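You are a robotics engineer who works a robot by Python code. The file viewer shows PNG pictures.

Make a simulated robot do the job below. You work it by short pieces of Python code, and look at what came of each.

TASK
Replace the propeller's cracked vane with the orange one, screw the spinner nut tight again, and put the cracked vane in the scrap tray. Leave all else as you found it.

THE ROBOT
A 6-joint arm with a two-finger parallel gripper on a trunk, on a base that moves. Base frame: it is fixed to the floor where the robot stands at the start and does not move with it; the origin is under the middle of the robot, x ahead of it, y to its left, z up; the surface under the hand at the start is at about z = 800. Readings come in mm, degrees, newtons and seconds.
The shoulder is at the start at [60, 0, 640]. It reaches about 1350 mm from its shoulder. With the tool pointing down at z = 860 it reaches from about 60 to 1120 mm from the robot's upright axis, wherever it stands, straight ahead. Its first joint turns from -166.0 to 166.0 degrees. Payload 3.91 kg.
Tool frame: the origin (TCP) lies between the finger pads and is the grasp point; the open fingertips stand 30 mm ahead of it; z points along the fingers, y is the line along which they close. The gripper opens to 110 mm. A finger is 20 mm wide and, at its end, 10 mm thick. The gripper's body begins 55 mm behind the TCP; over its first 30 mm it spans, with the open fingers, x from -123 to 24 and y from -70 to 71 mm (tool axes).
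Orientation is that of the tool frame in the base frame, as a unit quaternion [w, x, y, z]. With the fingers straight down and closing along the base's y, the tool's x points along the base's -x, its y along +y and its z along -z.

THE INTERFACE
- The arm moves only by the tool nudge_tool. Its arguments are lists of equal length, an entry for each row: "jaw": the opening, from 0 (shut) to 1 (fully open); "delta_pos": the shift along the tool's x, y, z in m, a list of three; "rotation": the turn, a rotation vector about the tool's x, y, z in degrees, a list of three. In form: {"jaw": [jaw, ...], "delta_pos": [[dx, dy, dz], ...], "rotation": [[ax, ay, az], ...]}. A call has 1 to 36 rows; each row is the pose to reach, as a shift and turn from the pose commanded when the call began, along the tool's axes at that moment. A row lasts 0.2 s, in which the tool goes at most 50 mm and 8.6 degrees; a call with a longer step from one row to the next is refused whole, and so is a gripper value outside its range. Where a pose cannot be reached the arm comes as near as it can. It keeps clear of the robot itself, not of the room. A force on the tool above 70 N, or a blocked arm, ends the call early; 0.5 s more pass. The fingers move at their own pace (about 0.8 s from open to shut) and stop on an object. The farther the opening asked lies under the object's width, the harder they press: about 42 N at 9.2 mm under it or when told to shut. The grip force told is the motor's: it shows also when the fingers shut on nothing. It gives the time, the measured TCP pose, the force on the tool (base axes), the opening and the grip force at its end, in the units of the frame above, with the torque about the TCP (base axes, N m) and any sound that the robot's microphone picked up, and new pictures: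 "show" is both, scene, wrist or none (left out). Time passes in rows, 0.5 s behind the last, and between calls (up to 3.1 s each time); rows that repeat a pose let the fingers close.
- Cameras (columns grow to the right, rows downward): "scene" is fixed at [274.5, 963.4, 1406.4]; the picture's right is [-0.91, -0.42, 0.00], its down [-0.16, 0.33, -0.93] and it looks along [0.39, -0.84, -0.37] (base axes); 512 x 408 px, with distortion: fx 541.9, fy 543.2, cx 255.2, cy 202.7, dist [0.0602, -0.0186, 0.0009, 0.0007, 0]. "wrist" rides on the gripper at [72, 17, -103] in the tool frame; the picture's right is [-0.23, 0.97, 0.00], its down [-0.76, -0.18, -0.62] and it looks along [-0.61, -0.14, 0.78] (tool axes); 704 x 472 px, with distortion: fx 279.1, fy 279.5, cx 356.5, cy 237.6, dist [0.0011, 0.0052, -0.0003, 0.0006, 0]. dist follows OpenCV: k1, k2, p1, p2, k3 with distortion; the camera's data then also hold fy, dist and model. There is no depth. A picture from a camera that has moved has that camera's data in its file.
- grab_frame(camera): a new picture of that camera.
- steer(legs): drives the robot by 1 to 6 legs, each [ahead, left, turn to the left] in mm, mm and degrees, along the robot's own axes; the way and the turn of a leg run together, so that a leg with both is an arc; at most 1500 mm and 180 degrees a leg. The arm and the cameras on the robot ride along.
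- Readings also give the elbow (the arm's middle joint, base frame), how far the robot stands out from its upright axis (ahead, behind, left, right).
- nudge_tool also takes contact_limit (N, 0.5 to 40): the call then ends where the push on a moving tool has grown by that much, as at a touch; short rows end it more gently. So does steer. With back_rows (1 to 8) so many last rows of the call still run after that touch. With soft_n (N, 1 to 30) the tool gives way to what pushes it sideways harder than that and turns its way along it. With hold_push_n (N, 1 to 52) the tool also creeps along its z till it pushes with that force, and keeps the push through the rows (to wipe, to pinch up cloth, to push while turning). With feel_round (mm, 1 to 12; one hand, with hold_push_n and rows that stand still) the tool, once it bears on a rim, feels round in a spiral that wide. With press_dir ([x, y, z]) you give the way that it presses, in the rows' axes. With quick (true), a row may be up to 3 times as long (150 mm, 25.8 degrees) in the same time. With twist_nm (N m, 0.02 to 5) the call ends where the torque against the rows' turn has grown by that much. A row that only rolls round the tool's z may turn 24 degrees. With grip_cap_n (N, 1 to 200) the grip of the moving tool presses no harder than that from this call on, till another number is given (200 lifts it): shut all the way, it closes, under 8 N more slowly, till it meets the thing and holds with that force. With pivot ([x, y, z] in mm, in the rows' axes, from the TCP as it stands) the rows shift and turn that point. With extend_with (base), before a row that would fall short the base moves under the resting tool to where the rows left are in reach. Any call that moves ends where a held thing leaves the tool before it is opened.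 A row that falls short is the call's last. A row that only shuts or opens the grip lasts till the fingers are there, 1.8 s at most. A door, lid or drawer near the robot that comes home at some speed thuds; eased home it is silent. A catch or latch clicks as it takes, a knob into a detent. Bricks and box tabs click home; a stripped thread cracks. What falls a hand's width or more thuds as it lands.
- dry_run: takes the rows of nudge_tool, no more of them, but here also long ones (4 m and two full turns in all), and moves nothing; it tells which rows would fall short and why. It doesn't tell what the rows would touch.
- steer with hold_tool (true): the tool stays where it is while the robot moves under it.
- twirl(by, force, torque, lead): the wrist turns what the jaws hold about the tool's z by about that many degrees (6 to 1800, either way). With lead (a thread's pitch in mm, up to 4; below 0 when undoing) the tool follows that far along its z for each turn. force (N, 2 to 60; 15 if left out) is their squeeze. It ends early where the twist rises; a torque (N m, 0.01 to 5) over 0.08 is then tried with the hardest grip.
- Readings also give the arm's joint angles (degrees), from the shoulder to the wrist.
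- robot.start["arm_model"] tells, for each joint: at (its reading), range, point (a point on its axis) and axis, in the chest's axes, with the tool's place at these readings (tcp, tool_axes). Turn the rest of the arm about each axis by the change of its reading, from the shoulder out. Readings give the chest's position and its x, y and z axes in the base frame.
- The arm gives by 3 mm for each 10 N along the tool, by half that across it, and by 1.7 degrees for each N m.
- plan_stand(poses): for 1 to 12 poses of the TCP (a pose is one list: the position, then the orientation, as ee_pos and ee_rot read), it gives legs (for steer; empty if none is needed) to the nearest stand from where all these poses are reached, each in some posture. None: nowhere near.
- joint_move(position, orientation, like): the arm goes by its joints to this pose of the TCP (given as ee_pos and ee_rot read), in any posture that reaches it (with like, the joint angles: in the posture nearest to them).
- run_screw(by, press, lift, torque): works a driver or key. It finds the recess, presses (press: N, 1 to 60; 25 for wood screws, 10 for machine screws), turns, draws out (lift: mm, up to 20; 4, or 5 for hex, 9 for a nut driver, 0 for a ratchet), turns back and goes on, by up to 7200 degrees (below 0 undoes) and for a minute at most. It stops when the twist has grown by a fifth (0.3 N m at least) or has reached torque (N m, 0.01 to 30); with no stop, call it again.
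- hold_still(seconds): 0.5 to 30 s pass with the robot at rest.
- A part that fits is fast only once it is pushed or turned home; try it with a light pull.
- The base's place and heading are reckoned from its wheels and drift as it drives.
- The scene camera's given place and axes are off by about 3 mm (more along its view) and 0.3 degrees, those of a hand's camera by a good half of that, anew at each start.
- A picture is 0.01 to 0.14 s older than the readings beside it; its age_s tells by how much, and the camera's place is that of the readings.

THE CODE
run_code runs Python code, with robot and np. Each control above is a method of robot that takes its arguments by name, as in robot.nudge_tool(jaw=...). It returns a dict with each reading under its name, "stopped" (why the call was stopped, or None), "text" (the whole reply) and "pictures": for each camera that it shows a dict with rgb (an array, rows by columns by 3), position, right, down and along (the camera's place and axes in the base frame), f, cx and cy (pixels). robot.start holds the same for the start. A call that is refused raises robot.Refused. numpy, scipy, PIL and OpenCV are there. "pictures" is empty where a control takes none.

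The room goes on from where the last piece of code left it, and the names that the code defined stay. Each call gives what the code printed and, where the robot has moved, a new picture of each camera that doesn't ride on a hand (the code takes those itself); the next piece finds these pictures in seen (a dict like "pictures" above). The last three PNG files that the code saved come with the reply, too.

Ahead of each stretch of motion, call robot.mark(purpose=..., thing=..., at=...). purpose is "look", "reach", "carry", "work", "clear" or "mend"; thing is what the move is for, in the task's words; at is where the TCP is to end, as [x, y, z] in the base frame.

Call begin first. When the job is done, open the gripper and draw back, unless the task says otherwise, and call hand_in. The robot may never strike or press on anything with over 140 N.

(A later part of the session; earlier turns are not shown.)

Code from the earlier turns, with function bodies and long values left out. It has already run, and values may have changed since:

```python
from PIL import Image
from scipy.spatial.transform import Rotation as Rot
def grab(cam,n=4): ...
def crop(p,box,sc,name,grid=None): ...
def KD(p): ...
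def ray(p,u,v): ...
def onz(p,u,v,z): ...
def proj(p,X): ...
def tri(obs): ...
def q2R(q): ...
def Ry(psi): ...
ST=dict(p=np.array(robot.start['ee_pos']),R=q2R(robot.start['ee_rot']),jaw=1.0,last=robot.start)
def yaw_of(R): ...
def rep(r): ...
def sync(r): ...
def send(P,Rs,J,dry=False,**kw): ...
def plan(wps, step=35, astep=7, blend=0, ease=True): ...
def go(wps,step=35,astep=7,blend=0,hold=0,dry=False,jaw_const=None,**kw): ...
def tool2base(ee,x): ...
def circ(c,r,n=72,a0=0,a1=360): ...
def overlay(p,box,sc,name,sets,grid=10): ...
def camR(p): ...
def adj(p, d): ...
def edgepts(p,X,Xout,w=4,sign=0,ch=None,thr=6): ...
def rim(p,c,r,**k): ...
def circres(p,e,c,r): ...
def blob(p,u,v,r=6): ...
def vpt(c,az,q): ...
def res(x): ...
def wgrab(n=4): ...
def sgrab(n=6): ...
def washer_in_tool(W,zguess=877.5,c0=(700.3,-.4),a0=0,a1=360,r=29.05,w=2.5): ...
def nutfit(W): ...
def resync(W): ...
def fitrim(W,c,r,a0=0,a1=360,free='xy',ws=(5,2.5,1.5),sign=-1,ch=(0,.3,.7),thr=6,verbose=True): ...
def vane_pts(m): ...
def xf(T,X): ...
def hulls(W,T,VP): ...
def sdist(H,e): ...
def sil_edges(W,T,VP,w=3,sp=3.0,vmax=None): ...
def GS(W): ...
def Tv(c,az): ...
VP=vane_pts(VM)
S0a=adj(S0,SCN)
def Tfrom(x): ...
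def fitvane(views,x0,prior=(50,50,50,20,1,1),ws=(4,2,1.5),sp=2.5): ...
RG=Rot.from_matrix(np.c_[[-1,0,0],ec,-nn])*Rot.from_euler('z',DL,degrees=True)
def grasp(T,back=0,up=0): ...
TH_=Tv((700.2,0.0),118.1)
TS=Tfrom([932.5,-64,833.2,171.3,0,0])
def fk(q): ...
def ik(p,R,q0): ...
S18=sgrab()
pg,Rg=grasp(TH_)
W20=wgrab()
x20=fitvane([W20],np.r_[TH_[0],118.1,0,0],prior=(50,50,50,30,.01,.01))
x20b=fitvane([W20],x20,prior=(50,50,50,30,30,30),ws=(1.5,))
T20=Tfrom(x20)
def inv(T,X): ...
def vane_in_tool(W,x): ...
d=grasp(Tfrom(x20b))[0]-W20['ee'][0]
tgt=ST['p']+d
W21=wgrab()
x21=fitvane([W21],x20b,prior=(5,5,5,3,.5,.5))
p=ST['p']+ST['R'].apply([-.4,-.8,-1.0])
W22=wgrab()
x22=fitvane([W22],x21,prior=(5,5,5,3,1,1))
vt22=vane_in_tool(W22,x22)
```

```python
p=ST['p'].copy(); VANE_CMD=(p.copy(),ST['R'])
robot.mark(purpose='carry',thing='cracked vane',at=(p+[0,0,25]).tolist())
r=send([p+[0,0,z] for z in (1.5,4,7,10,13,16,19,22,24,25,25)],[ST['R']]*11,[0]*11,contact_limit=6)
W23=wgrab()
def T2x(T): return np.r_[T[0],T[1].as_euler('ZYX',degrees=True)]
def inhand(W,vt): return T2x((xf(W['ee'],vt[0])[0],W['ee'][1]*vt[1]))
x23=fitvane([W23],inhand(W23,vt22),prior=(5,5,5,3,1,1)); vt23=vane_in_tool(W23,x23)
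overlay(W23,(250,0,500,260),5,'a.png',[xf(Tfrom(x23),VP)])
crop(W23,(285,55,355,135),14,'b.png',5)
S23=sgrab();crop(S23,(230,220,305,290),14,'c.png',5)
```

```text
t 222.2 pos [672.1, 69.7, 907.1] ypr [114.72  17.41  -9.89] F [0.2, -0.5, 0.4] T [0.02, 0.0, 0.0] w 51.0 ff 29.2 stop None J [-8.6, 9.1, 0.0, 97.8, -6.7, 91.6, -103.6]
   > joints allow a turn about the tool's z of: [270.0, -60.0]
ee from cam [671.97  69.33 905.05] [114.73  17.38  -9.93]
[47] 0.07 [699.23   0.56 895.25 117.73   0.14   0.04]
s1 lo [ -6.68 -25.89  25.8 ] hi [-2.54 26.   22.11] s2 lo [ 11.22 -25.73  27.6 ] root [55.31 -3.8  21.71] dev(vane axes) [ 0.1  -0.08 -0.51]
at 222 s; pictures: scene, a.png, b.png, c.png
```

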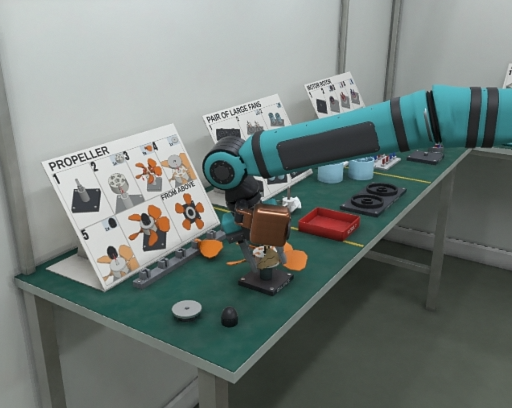

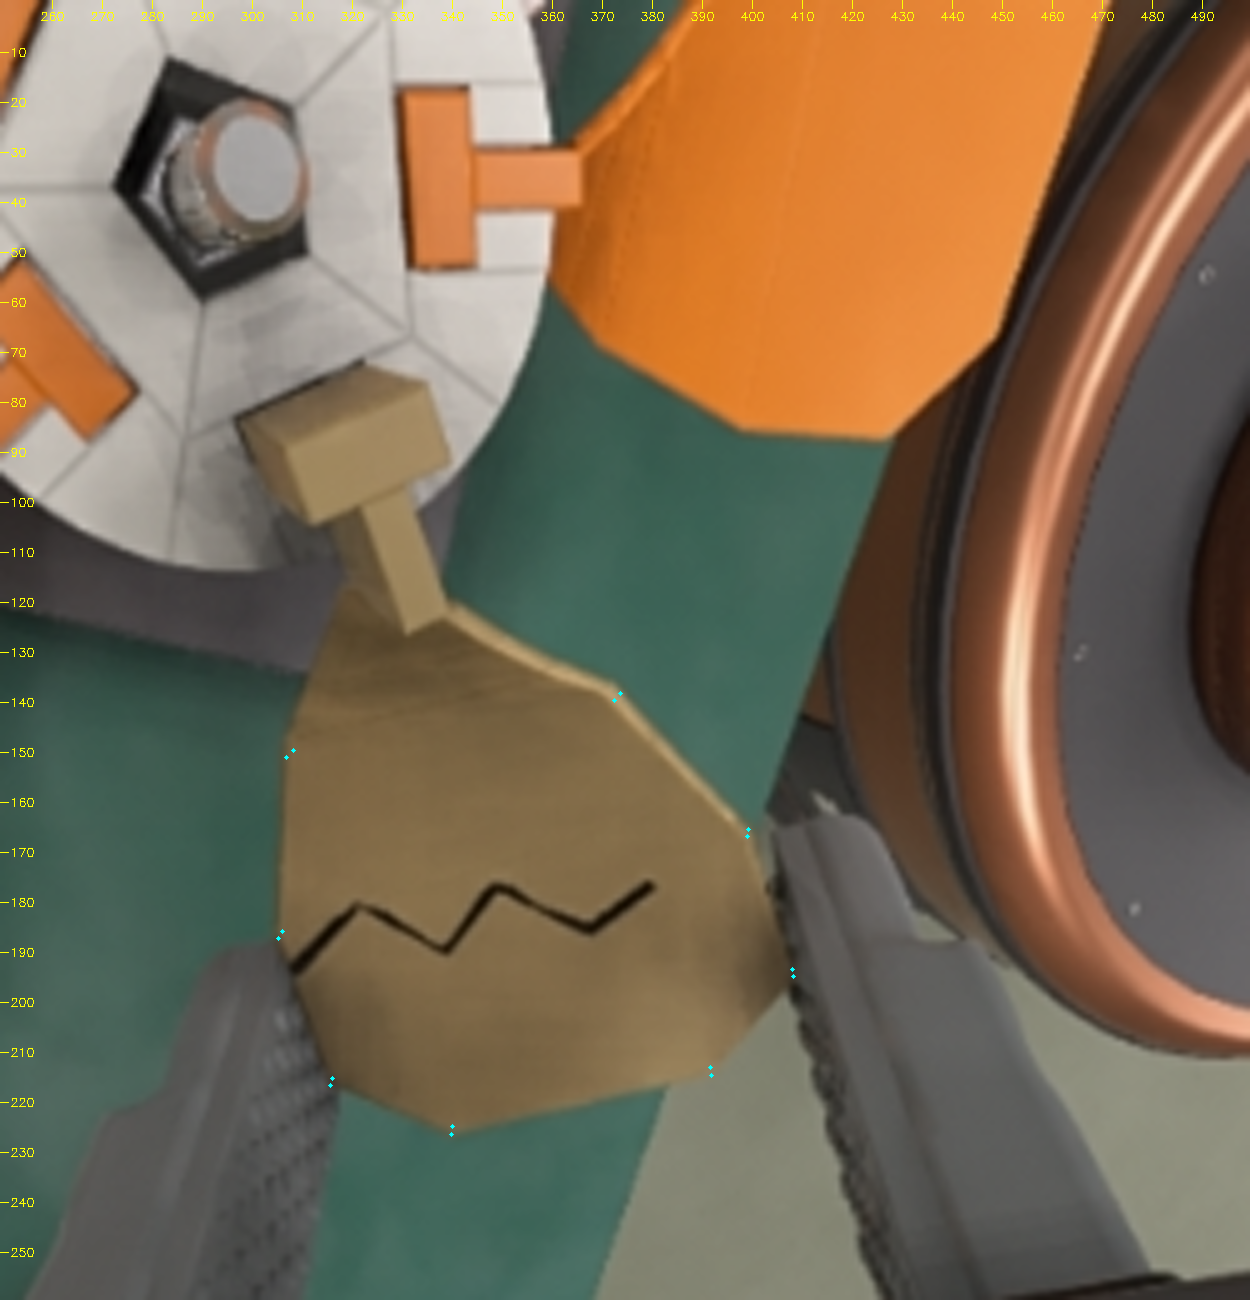

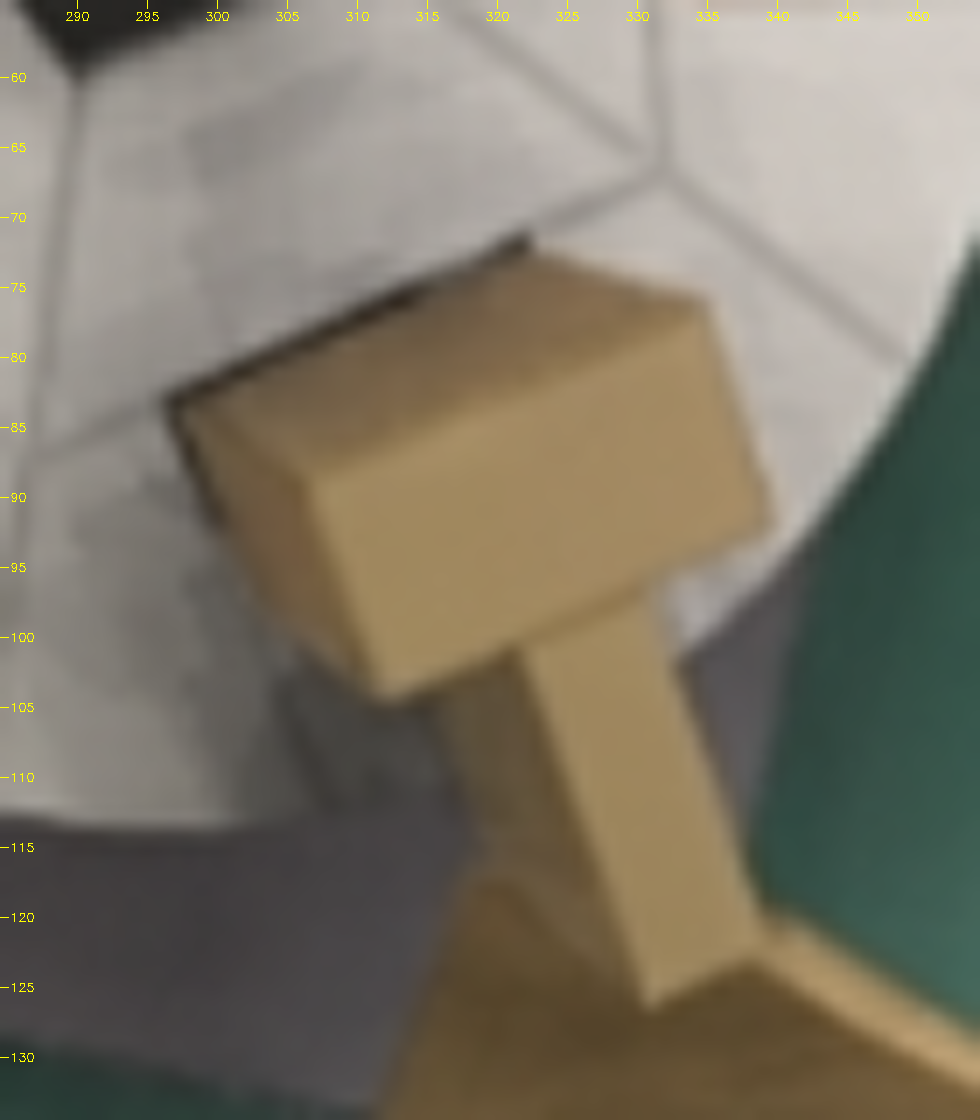

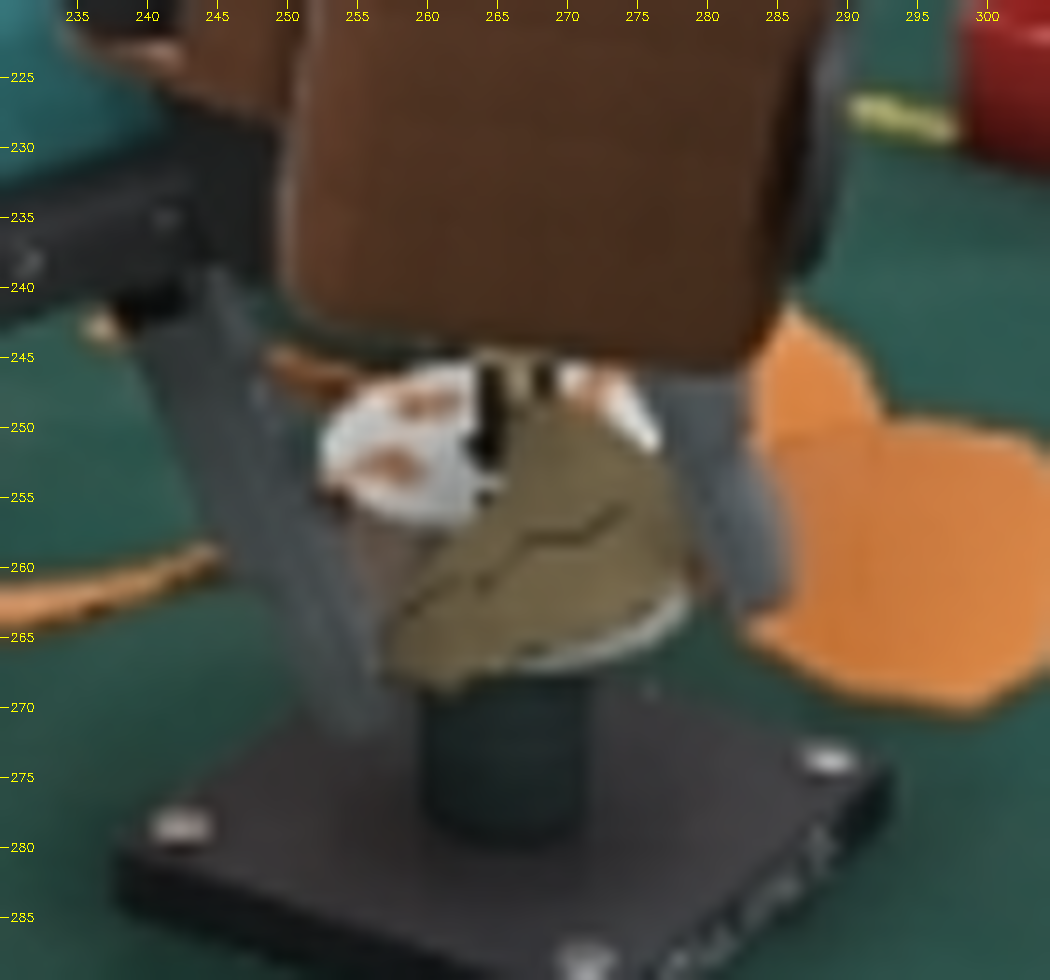

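```python
robot.mark(purpose='carry',thing='cracked vane',at=[657,-322,838])
p0=ST['p'].copy()
P1,R1,J1=plan([(p0+[0,0,14],None,None)],step=7,ease=False)
sv=dict(ST); ST['p']=P1[-1]
P2,R2,J2=plan([(p0+[0,0,48],None,None),((660,-290,945),Ry(120),None),((657,-322,905),Ry(120),None),((657,-322,868),None,None)],step=30,blend=.8)
ST.update(sv)
r=send(P1+P2,R1+R2,[0]*len(P1+P2))
W24=wgrab()
x24=fitvane([W24],inhand(W24,vt23),prior=(5,5,5,3,1,1)); vane_in_tool(W24,x24)
fl=np.array([[x,y,z] for x in(-10,10) for y in(-45,45) for z in (30,)])
overlay(W24,(100,0,620,300),2.5,'a.png',[xf(Tfrom(x24),VP),xf(W24['ee'],fl)*[1,1,0]+[0,0,803]],50)
```

```text
t 227.6 pos [656.8, -319.4, 867.4] ypr [119.9    0.21  -0.14] F [0.0, 0.4, -0.1] T [0.0, -0.03, 0.0] w 51.0 ff 28.9 stop None J [28.1, 9.5, 0.0, 100.2, -0.2, 70.2, -148.0]
   > joints allow a turn about the tool's z of: [320.0, -20.0]
ee from cam [ 656.89 -318.8   867.14] [119.87   0.18  -0.26]
[1] 0.0 [ 694.56 -382.14  854.92  124.7    -0.13  -19.6 ]
s1 lo [ -6.71 -24.84  25.81] hi [-2.31 27.03 22.12] s2 lo [ 11.19 -24.77  27.61] root [55.39 -3.06 21.72] dev(vane axes) [ 0.11 -0.17 -0.25]
at 228 s; pictures: scene, a.png
```

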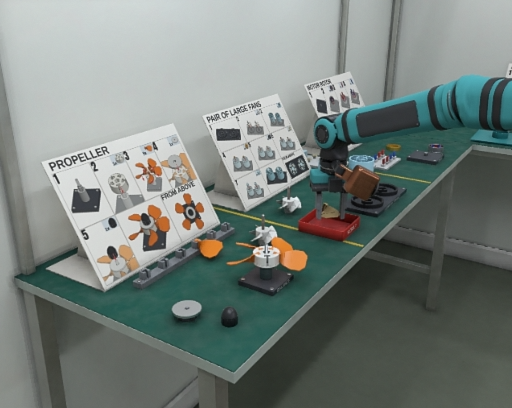

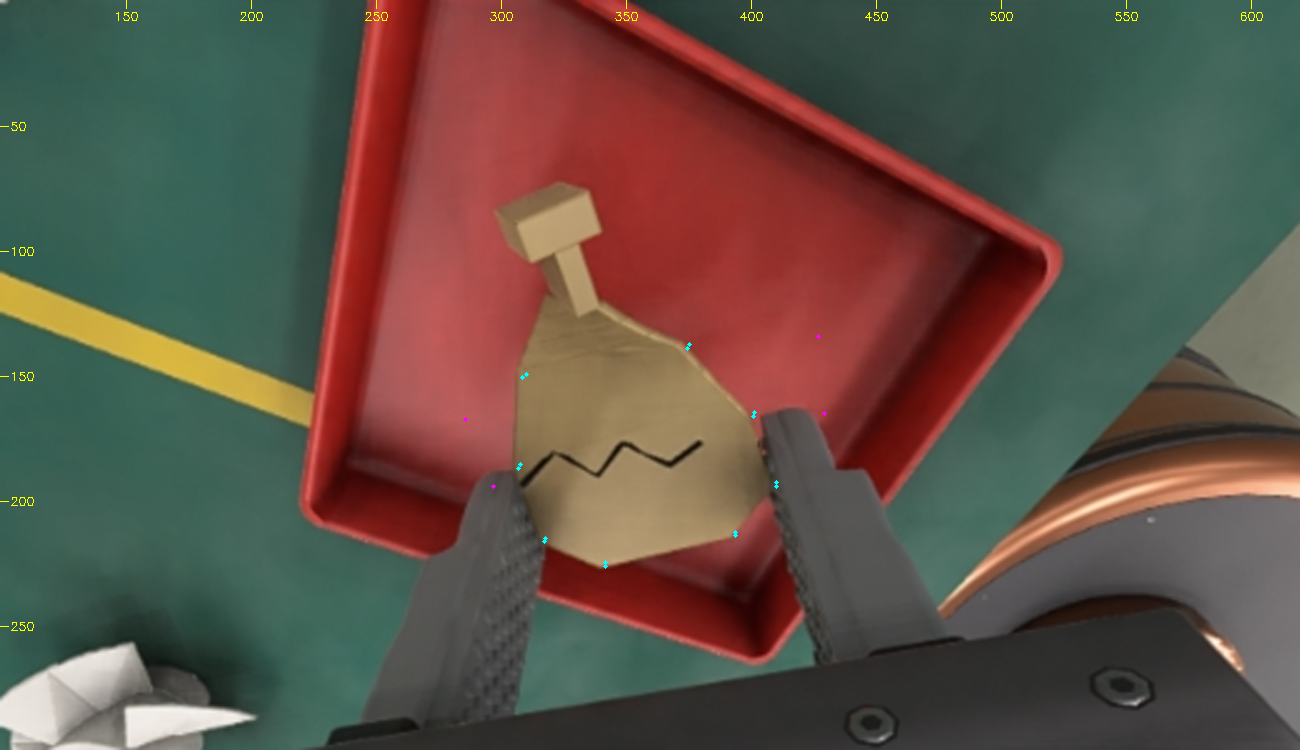

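```python
p=ST['p'].copy()
r=send([p+[1,-1,-z] for z in (5,10,15,20,24,27,29,31,32.5)],[ST['R']]*9,[0]*9,contact_limit=2.5)
zc=r['ee_pos'][2]; p=np.array([658,-323,zc if r['stopped'] else 835.5]); ST['p']=p.copy(); ST['R']=Ry(120)
robot.mark(purpose='clear',thing='cracked vane',at=[658,-323,880])
r=send([p,p,p+[0,0,6],p+[0,0,22],p+[0,0,45]],[ST['R']]*5,[60/110]*5)
W25=wgrab(); crop(W25,(100,0,620,300),2.5,'a.png',50)
```

```text
t 229.7 pos [658.8, -322.7, 836.2] ypr [119.9    0.21  -0.14] F [-0.1, 0.3, 0.4] T [0.0, -0.02, 0.01] w 51.0 ff 29.3 stop None J [28.4, 10.5, 0.0, 102.4, -0.2, 67.0, -148.2]
   > joints allow a turn about the tool's z of: [320.0, -20.0]
t 231.5 pos [657.1, -324.9, 878.3] ypr [119.9   -0.21   0.14] F [0.2, 0.1, -0.3] T [-0.05, 0.03, 0.0] w 59.8 ff 0.0 stop None J [28.6, 9.4, 0.0, 99.2, 0.3, 71.1, -148.6]
   > joints allow a turn about the tool's z of: [320.0, -20.0]
ee from cam [ 657.18 -323.4   876.98] [119.96  -0.16   0.03]
at 232 s; pictures: scene, a.png
```

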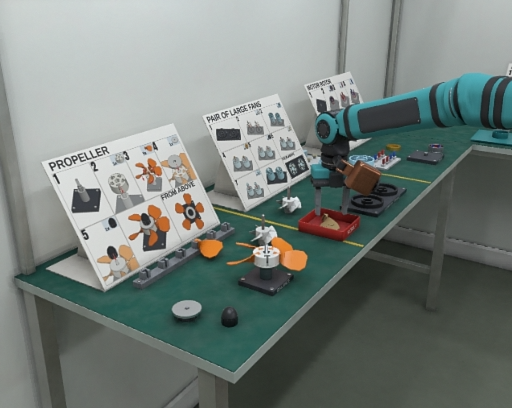

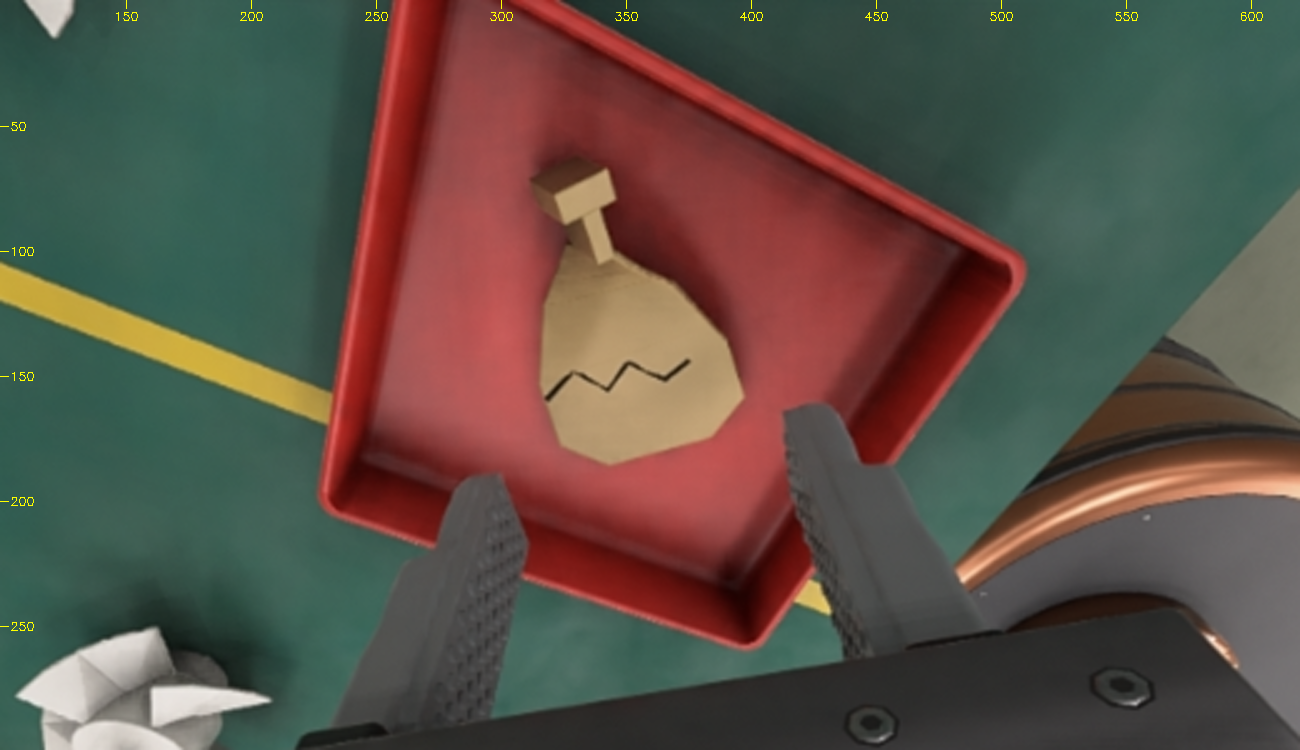

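```python
pg2,Rg2=grasp(TS); pp2,_=grasp(TS,back=32)
robot.mark(purpose='reach',thing='orange vane',at=pg2.tolist())
r=go([((672,-300,948),Ry(124),60),((845,-55,950),Rg2,60),(pp2+[0,3,25],Rg2,60),(pp2,Rg2,60)],step=26,astep=6,blend=.8,hold=2)
W26=wgrab()
x26=fitvane([W26],T2x(TS),prior=(5,5,3,3,1,1),ws=(6,3,1.5)); vane_in_tool(W26,x26)
overlay(W26,(250,0,500,260),5,'a.png',[xf(Tfrom(x26),VP)])
```

```text
t 236.5 pos [862.6, -34.6, 873.5] ypr [166.63   2.92 -19.72] F [-0.3, -0.3, 0.0] T [0.01, 0.0, 0.0] w 59.8 ff 0.1 stop None J [-2.5, 22.4, 0.0, 82.9, -20.0, 79.2, -159.0]
   > mean force: [0.15, -0.11, -0.33]
   > joints allow a turn about the tool's z of: [330.0, -10.0]
ee from cam [861.25 -31.99 872.2 ] [166.58   2.86 -19.78]
[77] 0.09 [931.15 -60.27 833.14 172.35   0.5    0.58]
s1 lo [ -7.34 -25.55  57.78] hi [-1.91 26.19 53.64] s2 lo [ 10.58 -25.85  59.27] root [55.13 -5.13 52.45] dev(vane axes) [0.59 0.32 1.23]
at 236 s; pictures: scene, a.png
```

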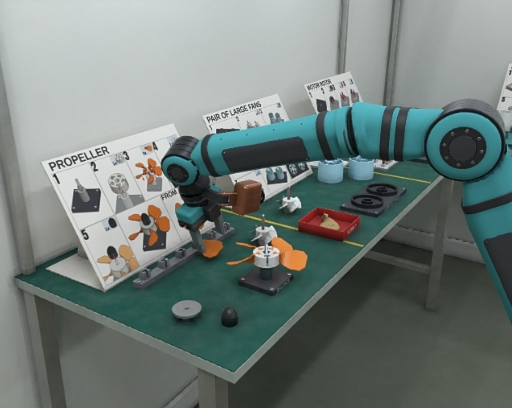

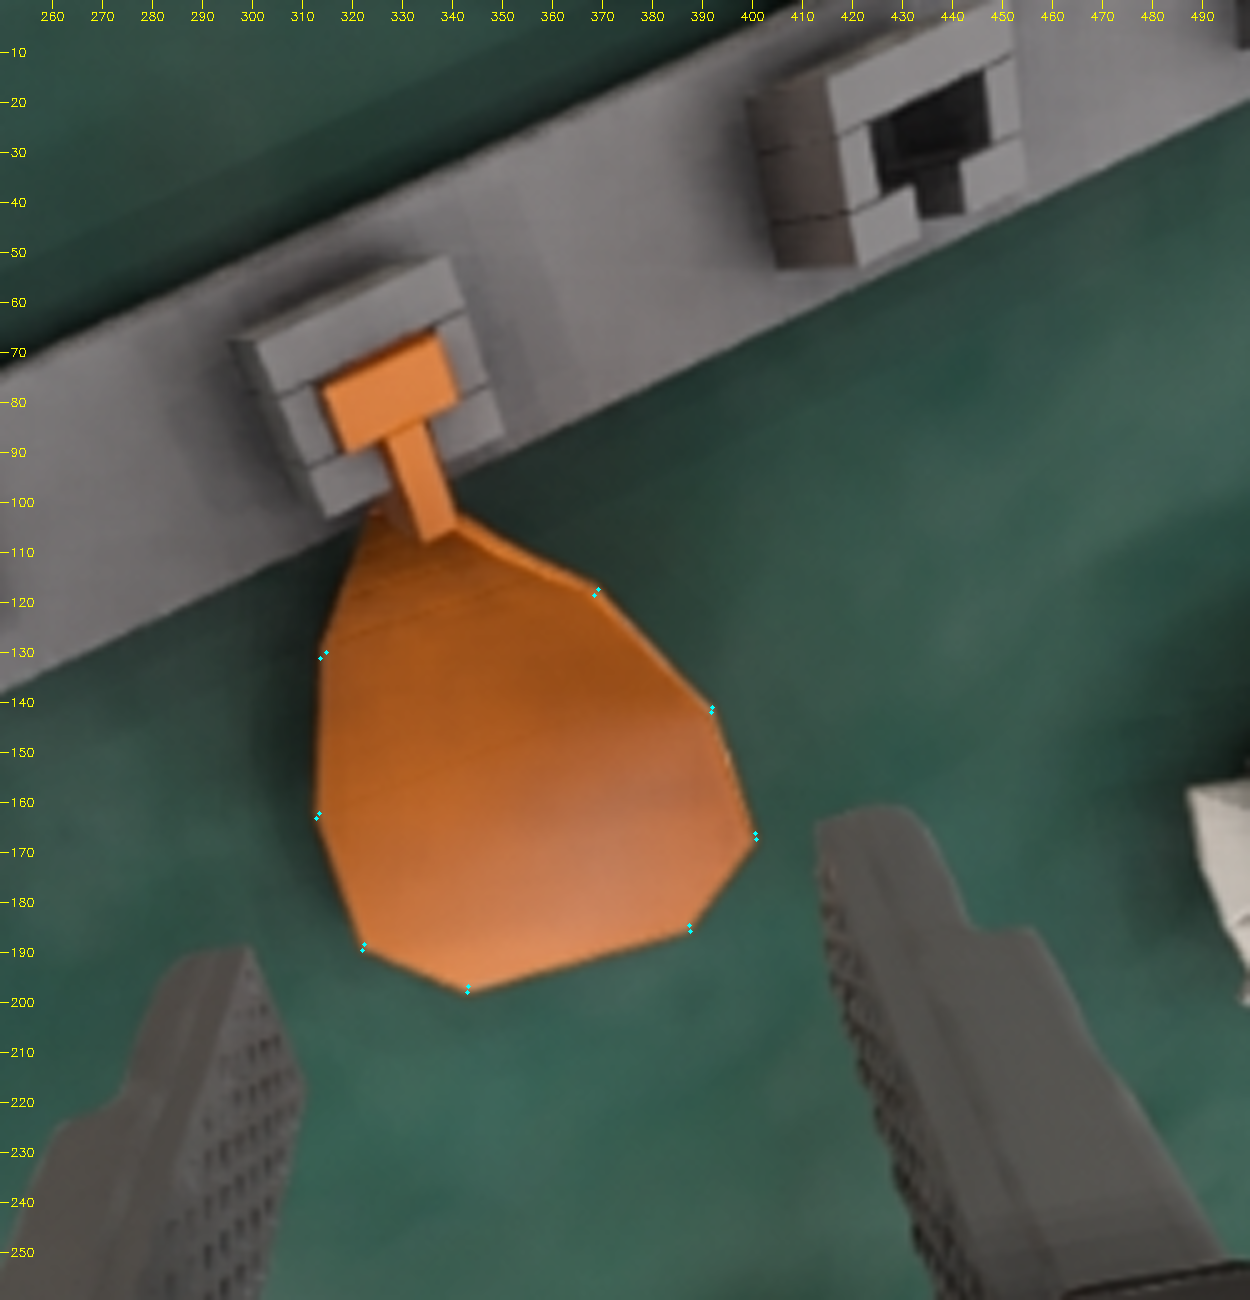

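```python
Tt=Tfrom(x26); pt,_=grasp(Tt,back=2.0)
d=pt-W26['ee'][0]; Rt=Rot.from_euler('z',1.4,degrees=True)*ST['R']; print(d)
r=go([(ST['p']+d,Rt,57)],step=6,hold=2,contact_limit=3)
W27=wgrab()
x27=fitvane([W27],x26,prior=(5,5,3,3,.5,.5),ws=(6,3,1.5)); vane_in_tool(W27,x27)
overlay(W27,(250,0,500,260),5,'a.png',[xf(Tfrom(x27),VP)])
```

```text
[ -1.93 -10.02 -28.16]
t 238.4 pos [859.9, -44.9, 846.7] ypr [168.13   2.79 -19.87] F [-0.2, -0.6, -0.5] T [0.0, 0.01, 0.0] w 57.9 ff 0.1 stop None J [-1.7, 22.5, 0.0, 85.7, -20.4, 75.9, -160.1]
   > mean force: [-0.24, 0.2, 0.27]
   > joints allow a turn about the tool's z of: [330.0, -10.0]
ee from cam [859.98 -44.51 844.86] [168.16   2.5  -19.97]
[87] 0.1 [932.73 -61.42 833.72 172.35   0.39   0.64]
s1 lo [ -5.8  -27.21  27.36] hi [-1.72 24.65 23.29] s2 lo [ 12.12 -27.04  29.01] root [56.15 -5.13 22.57] dev(vane axes) [ 0.53  0.39 -0.37]
at 238 s; pictures: scene, a.png
```

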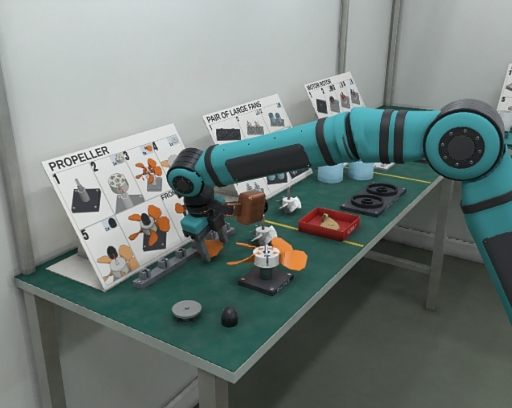

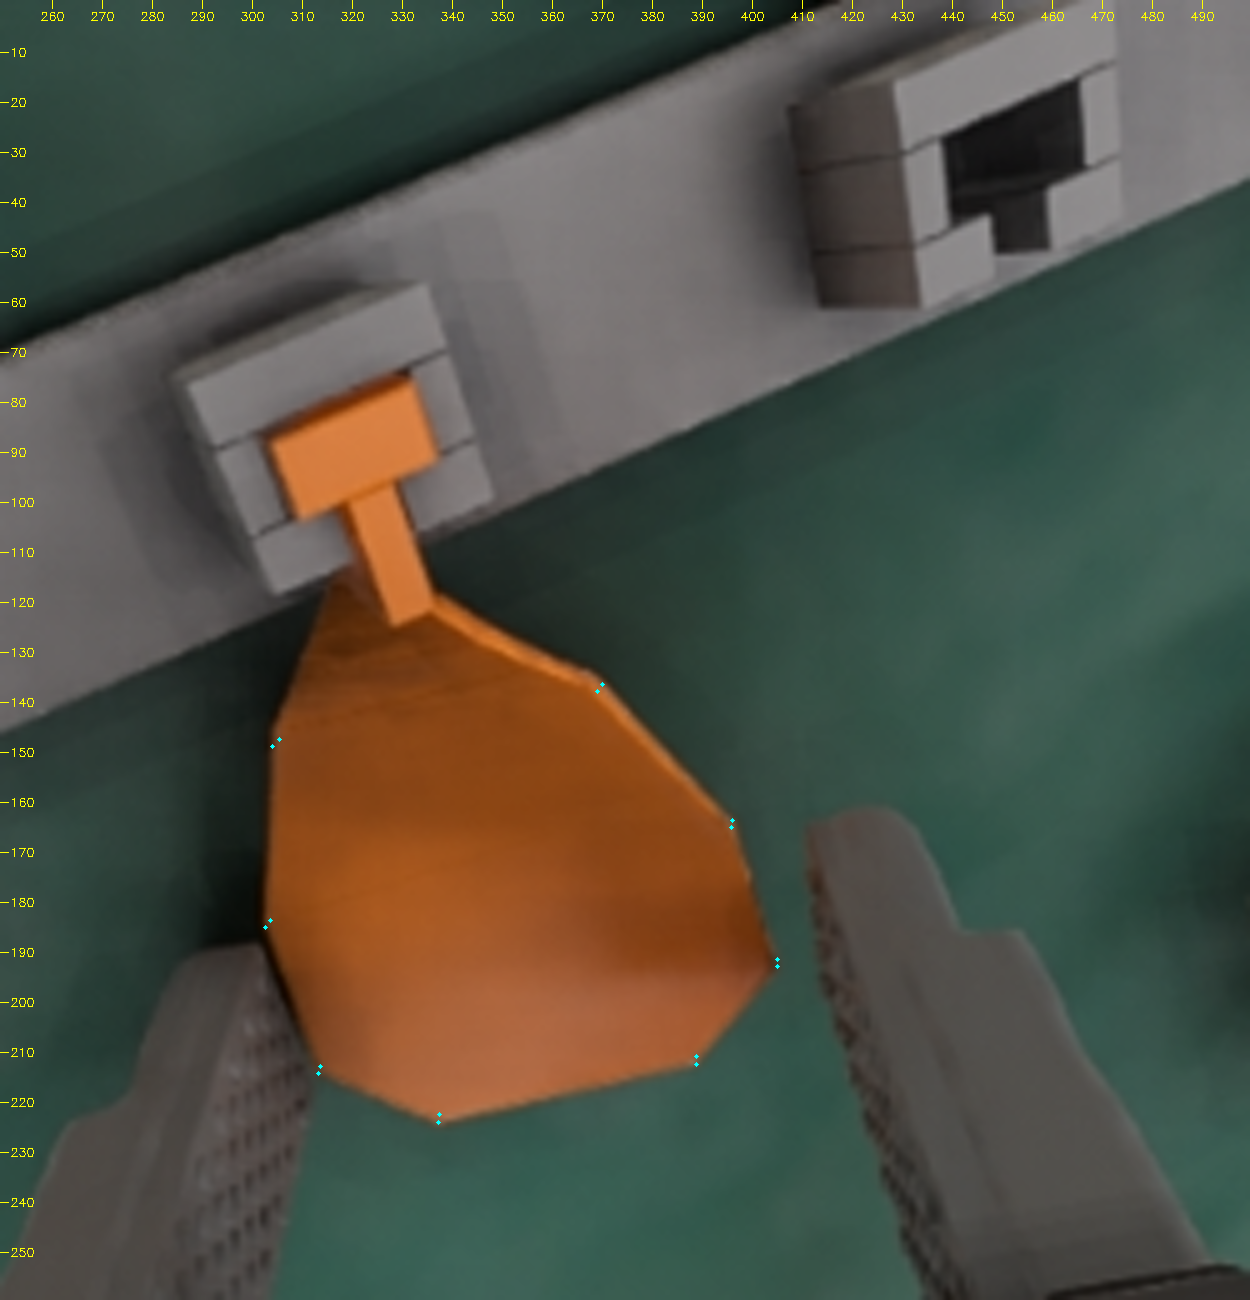

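```python
p0=ST['p'].copy(); p=p0+ST['R'].apply([.9,-1.25,1.8])
r=send([(p+p0)/2]+[p]*9,[ST['R']]*10,[57/110]*4+[0]*6,grip_cap_n=32)
W28=wgrab()
x28=fitvane([W28],x27,prior=(5,5,3,3,.7,.7),ws=(4,2,1.5)); vt28=vane_in_tool(W28,x28)
overlay(W28,(250,0,500,260),5,'a.png',[xf(Tfrom(x28),VP)])
```

```text
t 240.7 pos [861.9, -45.2, 845.0] ypr [168.11   2.66 -19.77] F [-0.1, 1.2, 1.9] T [0.0, -0.01, 0.02] w 50.5 ff 28.1 stop None J [-1.8, 22.7, 0.0, 85.6, -20.4, 75.8, -160.1]
   > mean force: [0.25, 0.12, 0.58]
   > joints allow a turn about the tool's z of: [330.0, -10.0]
ee from cam [859.87 -43.5  842.76] [168.11   2.52 -19.89]
[72] 0.1 [931.32 -61.4  833.82 172.13   0.31  -0.05]
s1 lo [ -6.79 -25.68  25.15] hi [-2.81 26.24 21.64] s2 lo [ 11.13 -25.48  26.84] root [55.12 -3.4  20.77] dev(vane axes) [-0.09  0.32 -0.54]
at 241 s; pictures: scene, a.png
```

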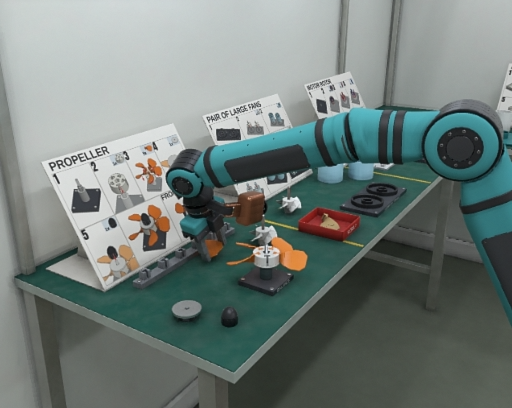

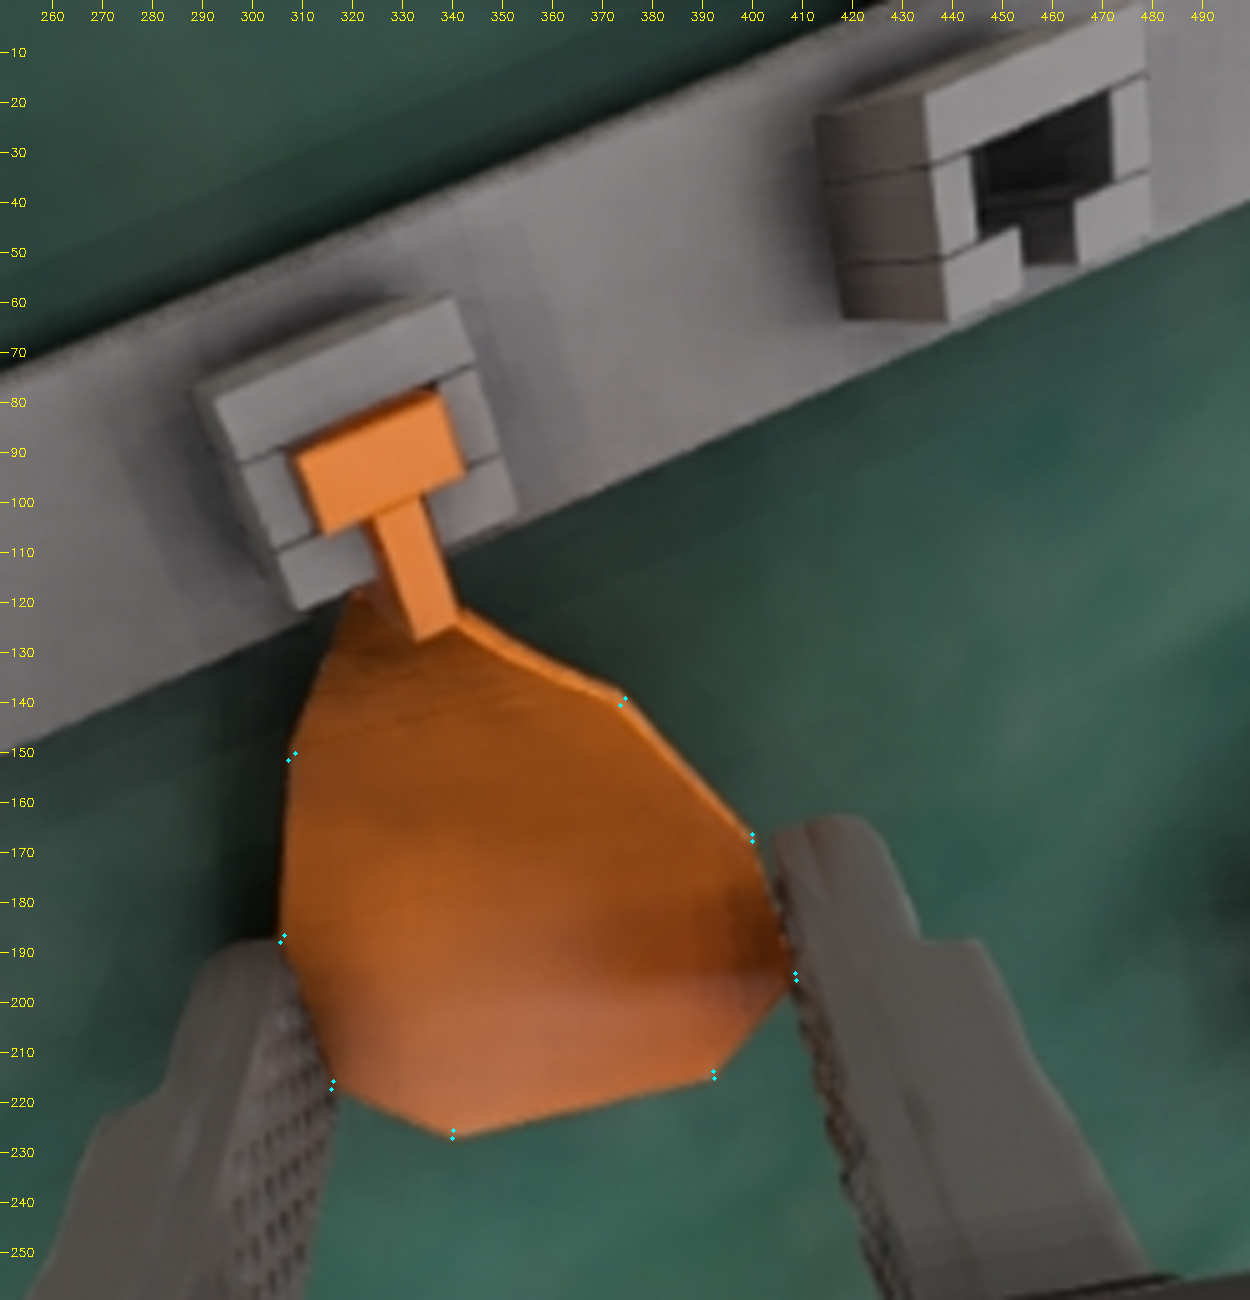

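```python
p=ST['p'].copy()
robot.mark(purpose='carry',thing='orange vane',at=VANE_CMD[0].tolist())
r=send([p+[0,0,z] for z in (1.5,4,8,12,16,20,24,28)],[ST['R']]*8,[0]*8,contact_limit=6)
W29=wgrab()
x29=fitvane([W29],inhand(W29,vt28),prior=(5,5,3,3,.7,.7),ws=(3,1.5)); vt29=vane_in_tool(W29,x29)
print('nadir W23',proj(W23,W23['position']-[0,0,100]))
overlay(W29,(250,0,500,260),5,'a.png',[xf(Tfrom(x29),VP)])
Image.fromarray(np.hstack([crop(W29,(285,55,355,135),11,None,5),crop(W23,(285,55,355,135),11,None,5)])).save('b.png')
```

```text
t 242.7 pos [861.4, -42.9, 871.8] ypr [168.11   2.68 -19.88] F [0.2, 0.2, -0.5] T [-0.02, -0.01, 0.0] w 50.5 ff 27.8 stop None J [-1.8, 22.2, 0.0, 83.5, -20.2, 78.3, -161.0]
   > joints allow a turn about the tool's z of: [330.0, -10.0]
ee from cam [860.23 -43.91 870.16] [168.15   2.58 -19.94]
[75] 0.15 [931.41 -61.71 860.73 172.37   0.18  -0.28]
s1 lo [ -7.17 -25.58  25.39] hi [-2.98 26.34 22.14] s2 lo [ 10.75 -25.46  27.09] root [54.83 -3.53 21.13] dev(vane axes) [-0.37  0.26 -0.32]
nadir W23 [[244.33  63.17]]
at 243 s; pictures: scene, a.png, b.png
```

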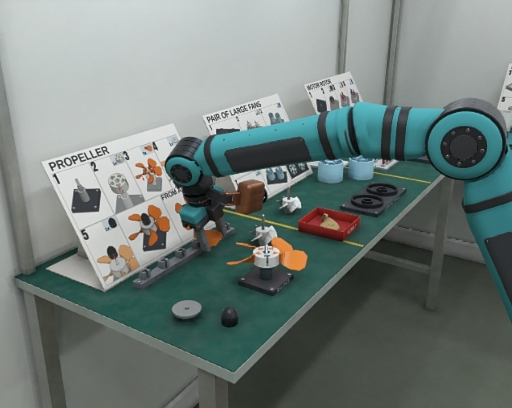

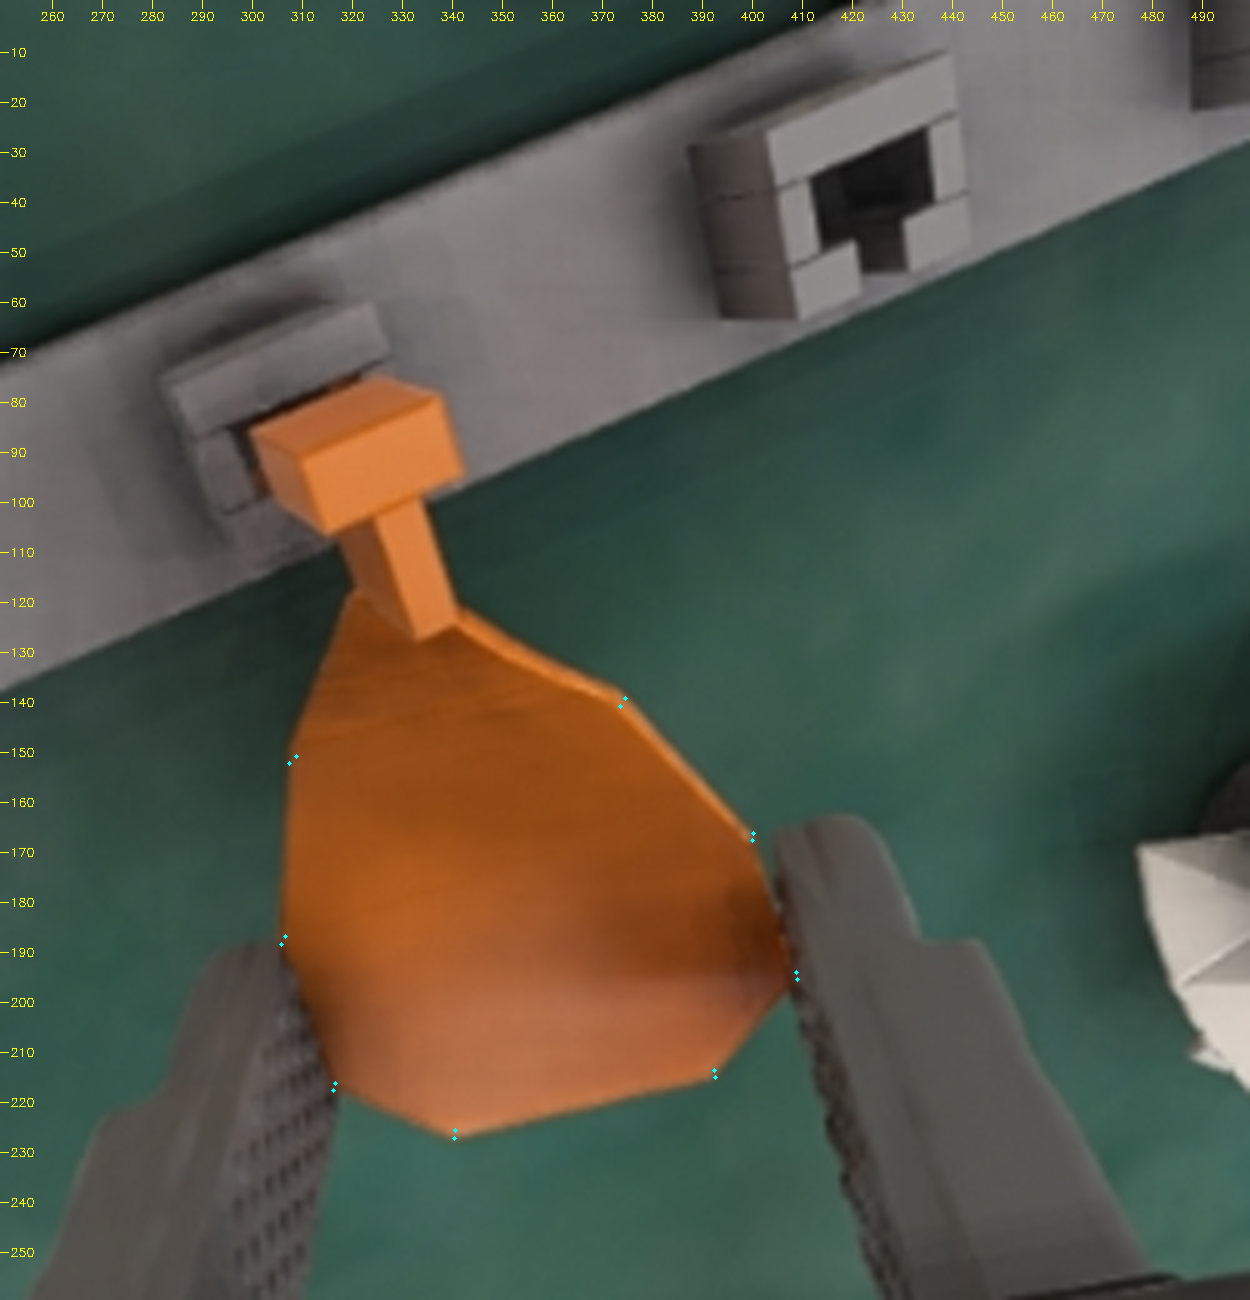

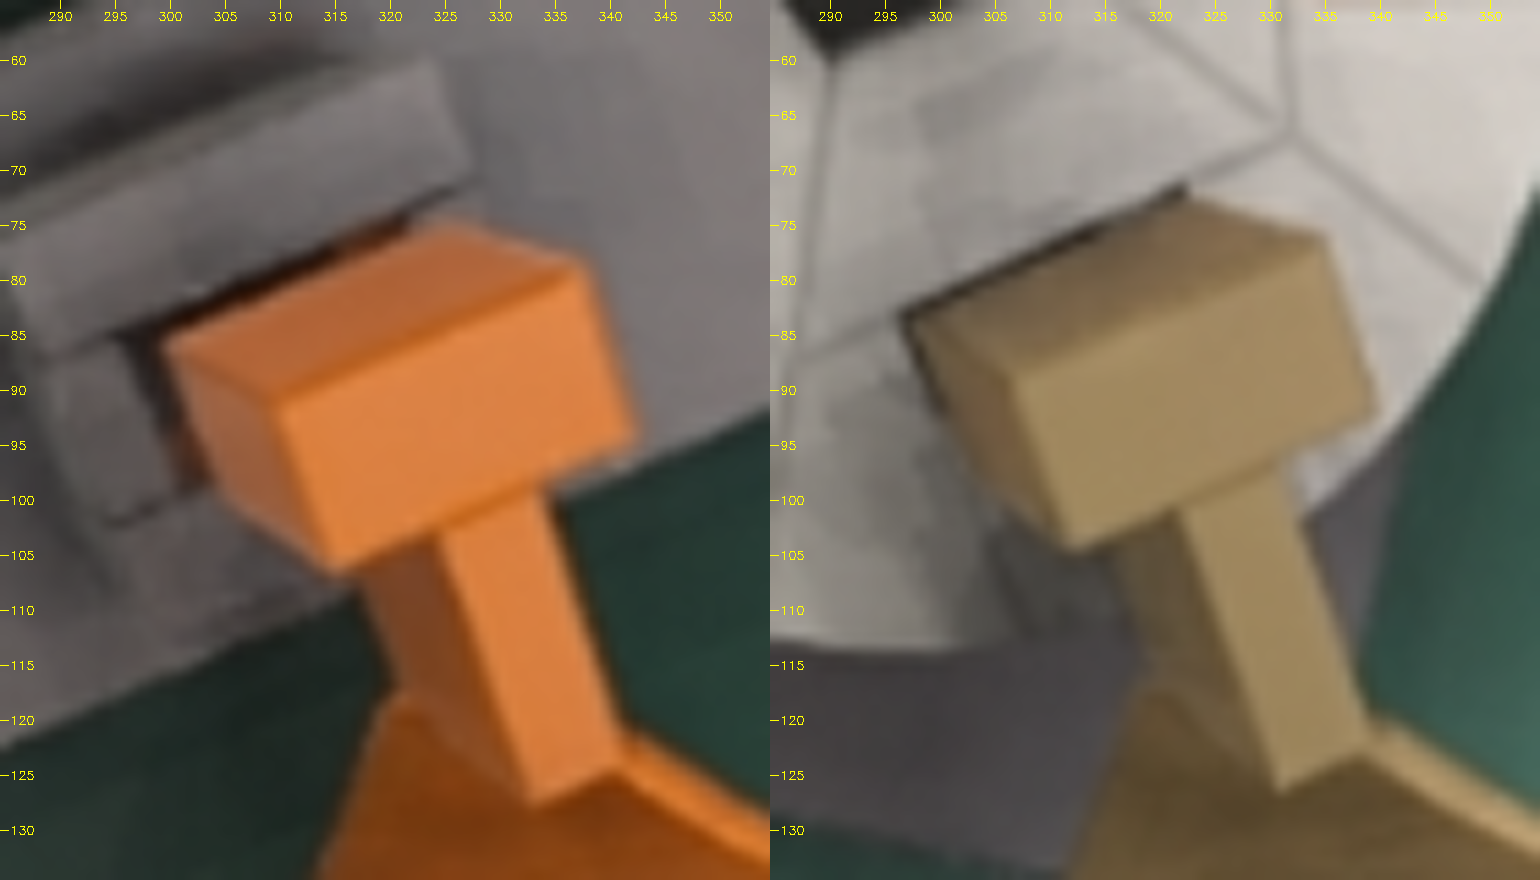

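```python
et=np.array([np.cos(np.radians(208.1)),np.sin(np.radians(208.1)),0]); er=np.array([np.cos(np.radians(118.1)),np.sin(np.radians(118.1)),0])
Rins=Rot.from_rotvec(np.radians(-1.3)*et)*Rot.from_euler('z',.2,degrees=True)*VANE_CMD[1]
rootW=VANE_CMD[0]+VANE_CMD[1].apply([55.35,-3.83,21.5])
pins=rootW-Rins.apply([54.9,-3.3,20.9]); print(VANE_CMD[0],pins,rootW)
p0=ST['p'].copy()
r=go([(p0+[-5,3,72],None,None),(pins+[25,-12,66],Rins,None),(pins+[0,0,55],Rins,None),(pins+[0,0,30],Rins,None)],step=18,astep=5,blend=.9,hold=3,jaw_const=0)
W30=wgrab()
x30=fitvane([W30],inhand(W30,vt29),prior=(5,5,3,3,.7,.7),ws=(3,1.5)); vt30=vane_in_tool(W30,x30)
overlay(W30,(230,0,480,260),5,'a.png',[xf(Tfrom(x30),VP)])
crop(W30,(275,50,355,135),14,'b.png',5)
```

```text
[672.74  69.29 881.49] [673.23  68.51 882.  ] [691.55  16.44 861.63]
t 247.2 pos [672.6, 68.2, 912.2] ypr [114.83  18.19  -8.57] F [0.1, 0.8, -0.4] T [0.0, 0.01, 0.0] w 50.5 ff 28.2 stop None J [-8.2, 9.3, 0.0, 97.0, -5.6, 92.8, -104.6]
   > mean force: [0.34, -0.19, -0.27]
   > joints allow a turn about the tool's z of: [270.0, -60.0]
ee from cam [672.29  69.17 910.69] [114.91  18.21  -8.91]
[59] 0.17 [697.91   0.93 896.77 117.21  -2.31  -0.59]
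s1 lo [ -7.82 -25.92  26.36] hi [-3.74 26.02 23.49] s2 lo [ 10.04 -25.74  28.57] root [54.19 -3.62 23.98] dev(vane axes) [-0.8  -1.18 -1.07]
at 247 s; pictures: scene, a.png, b.png
```

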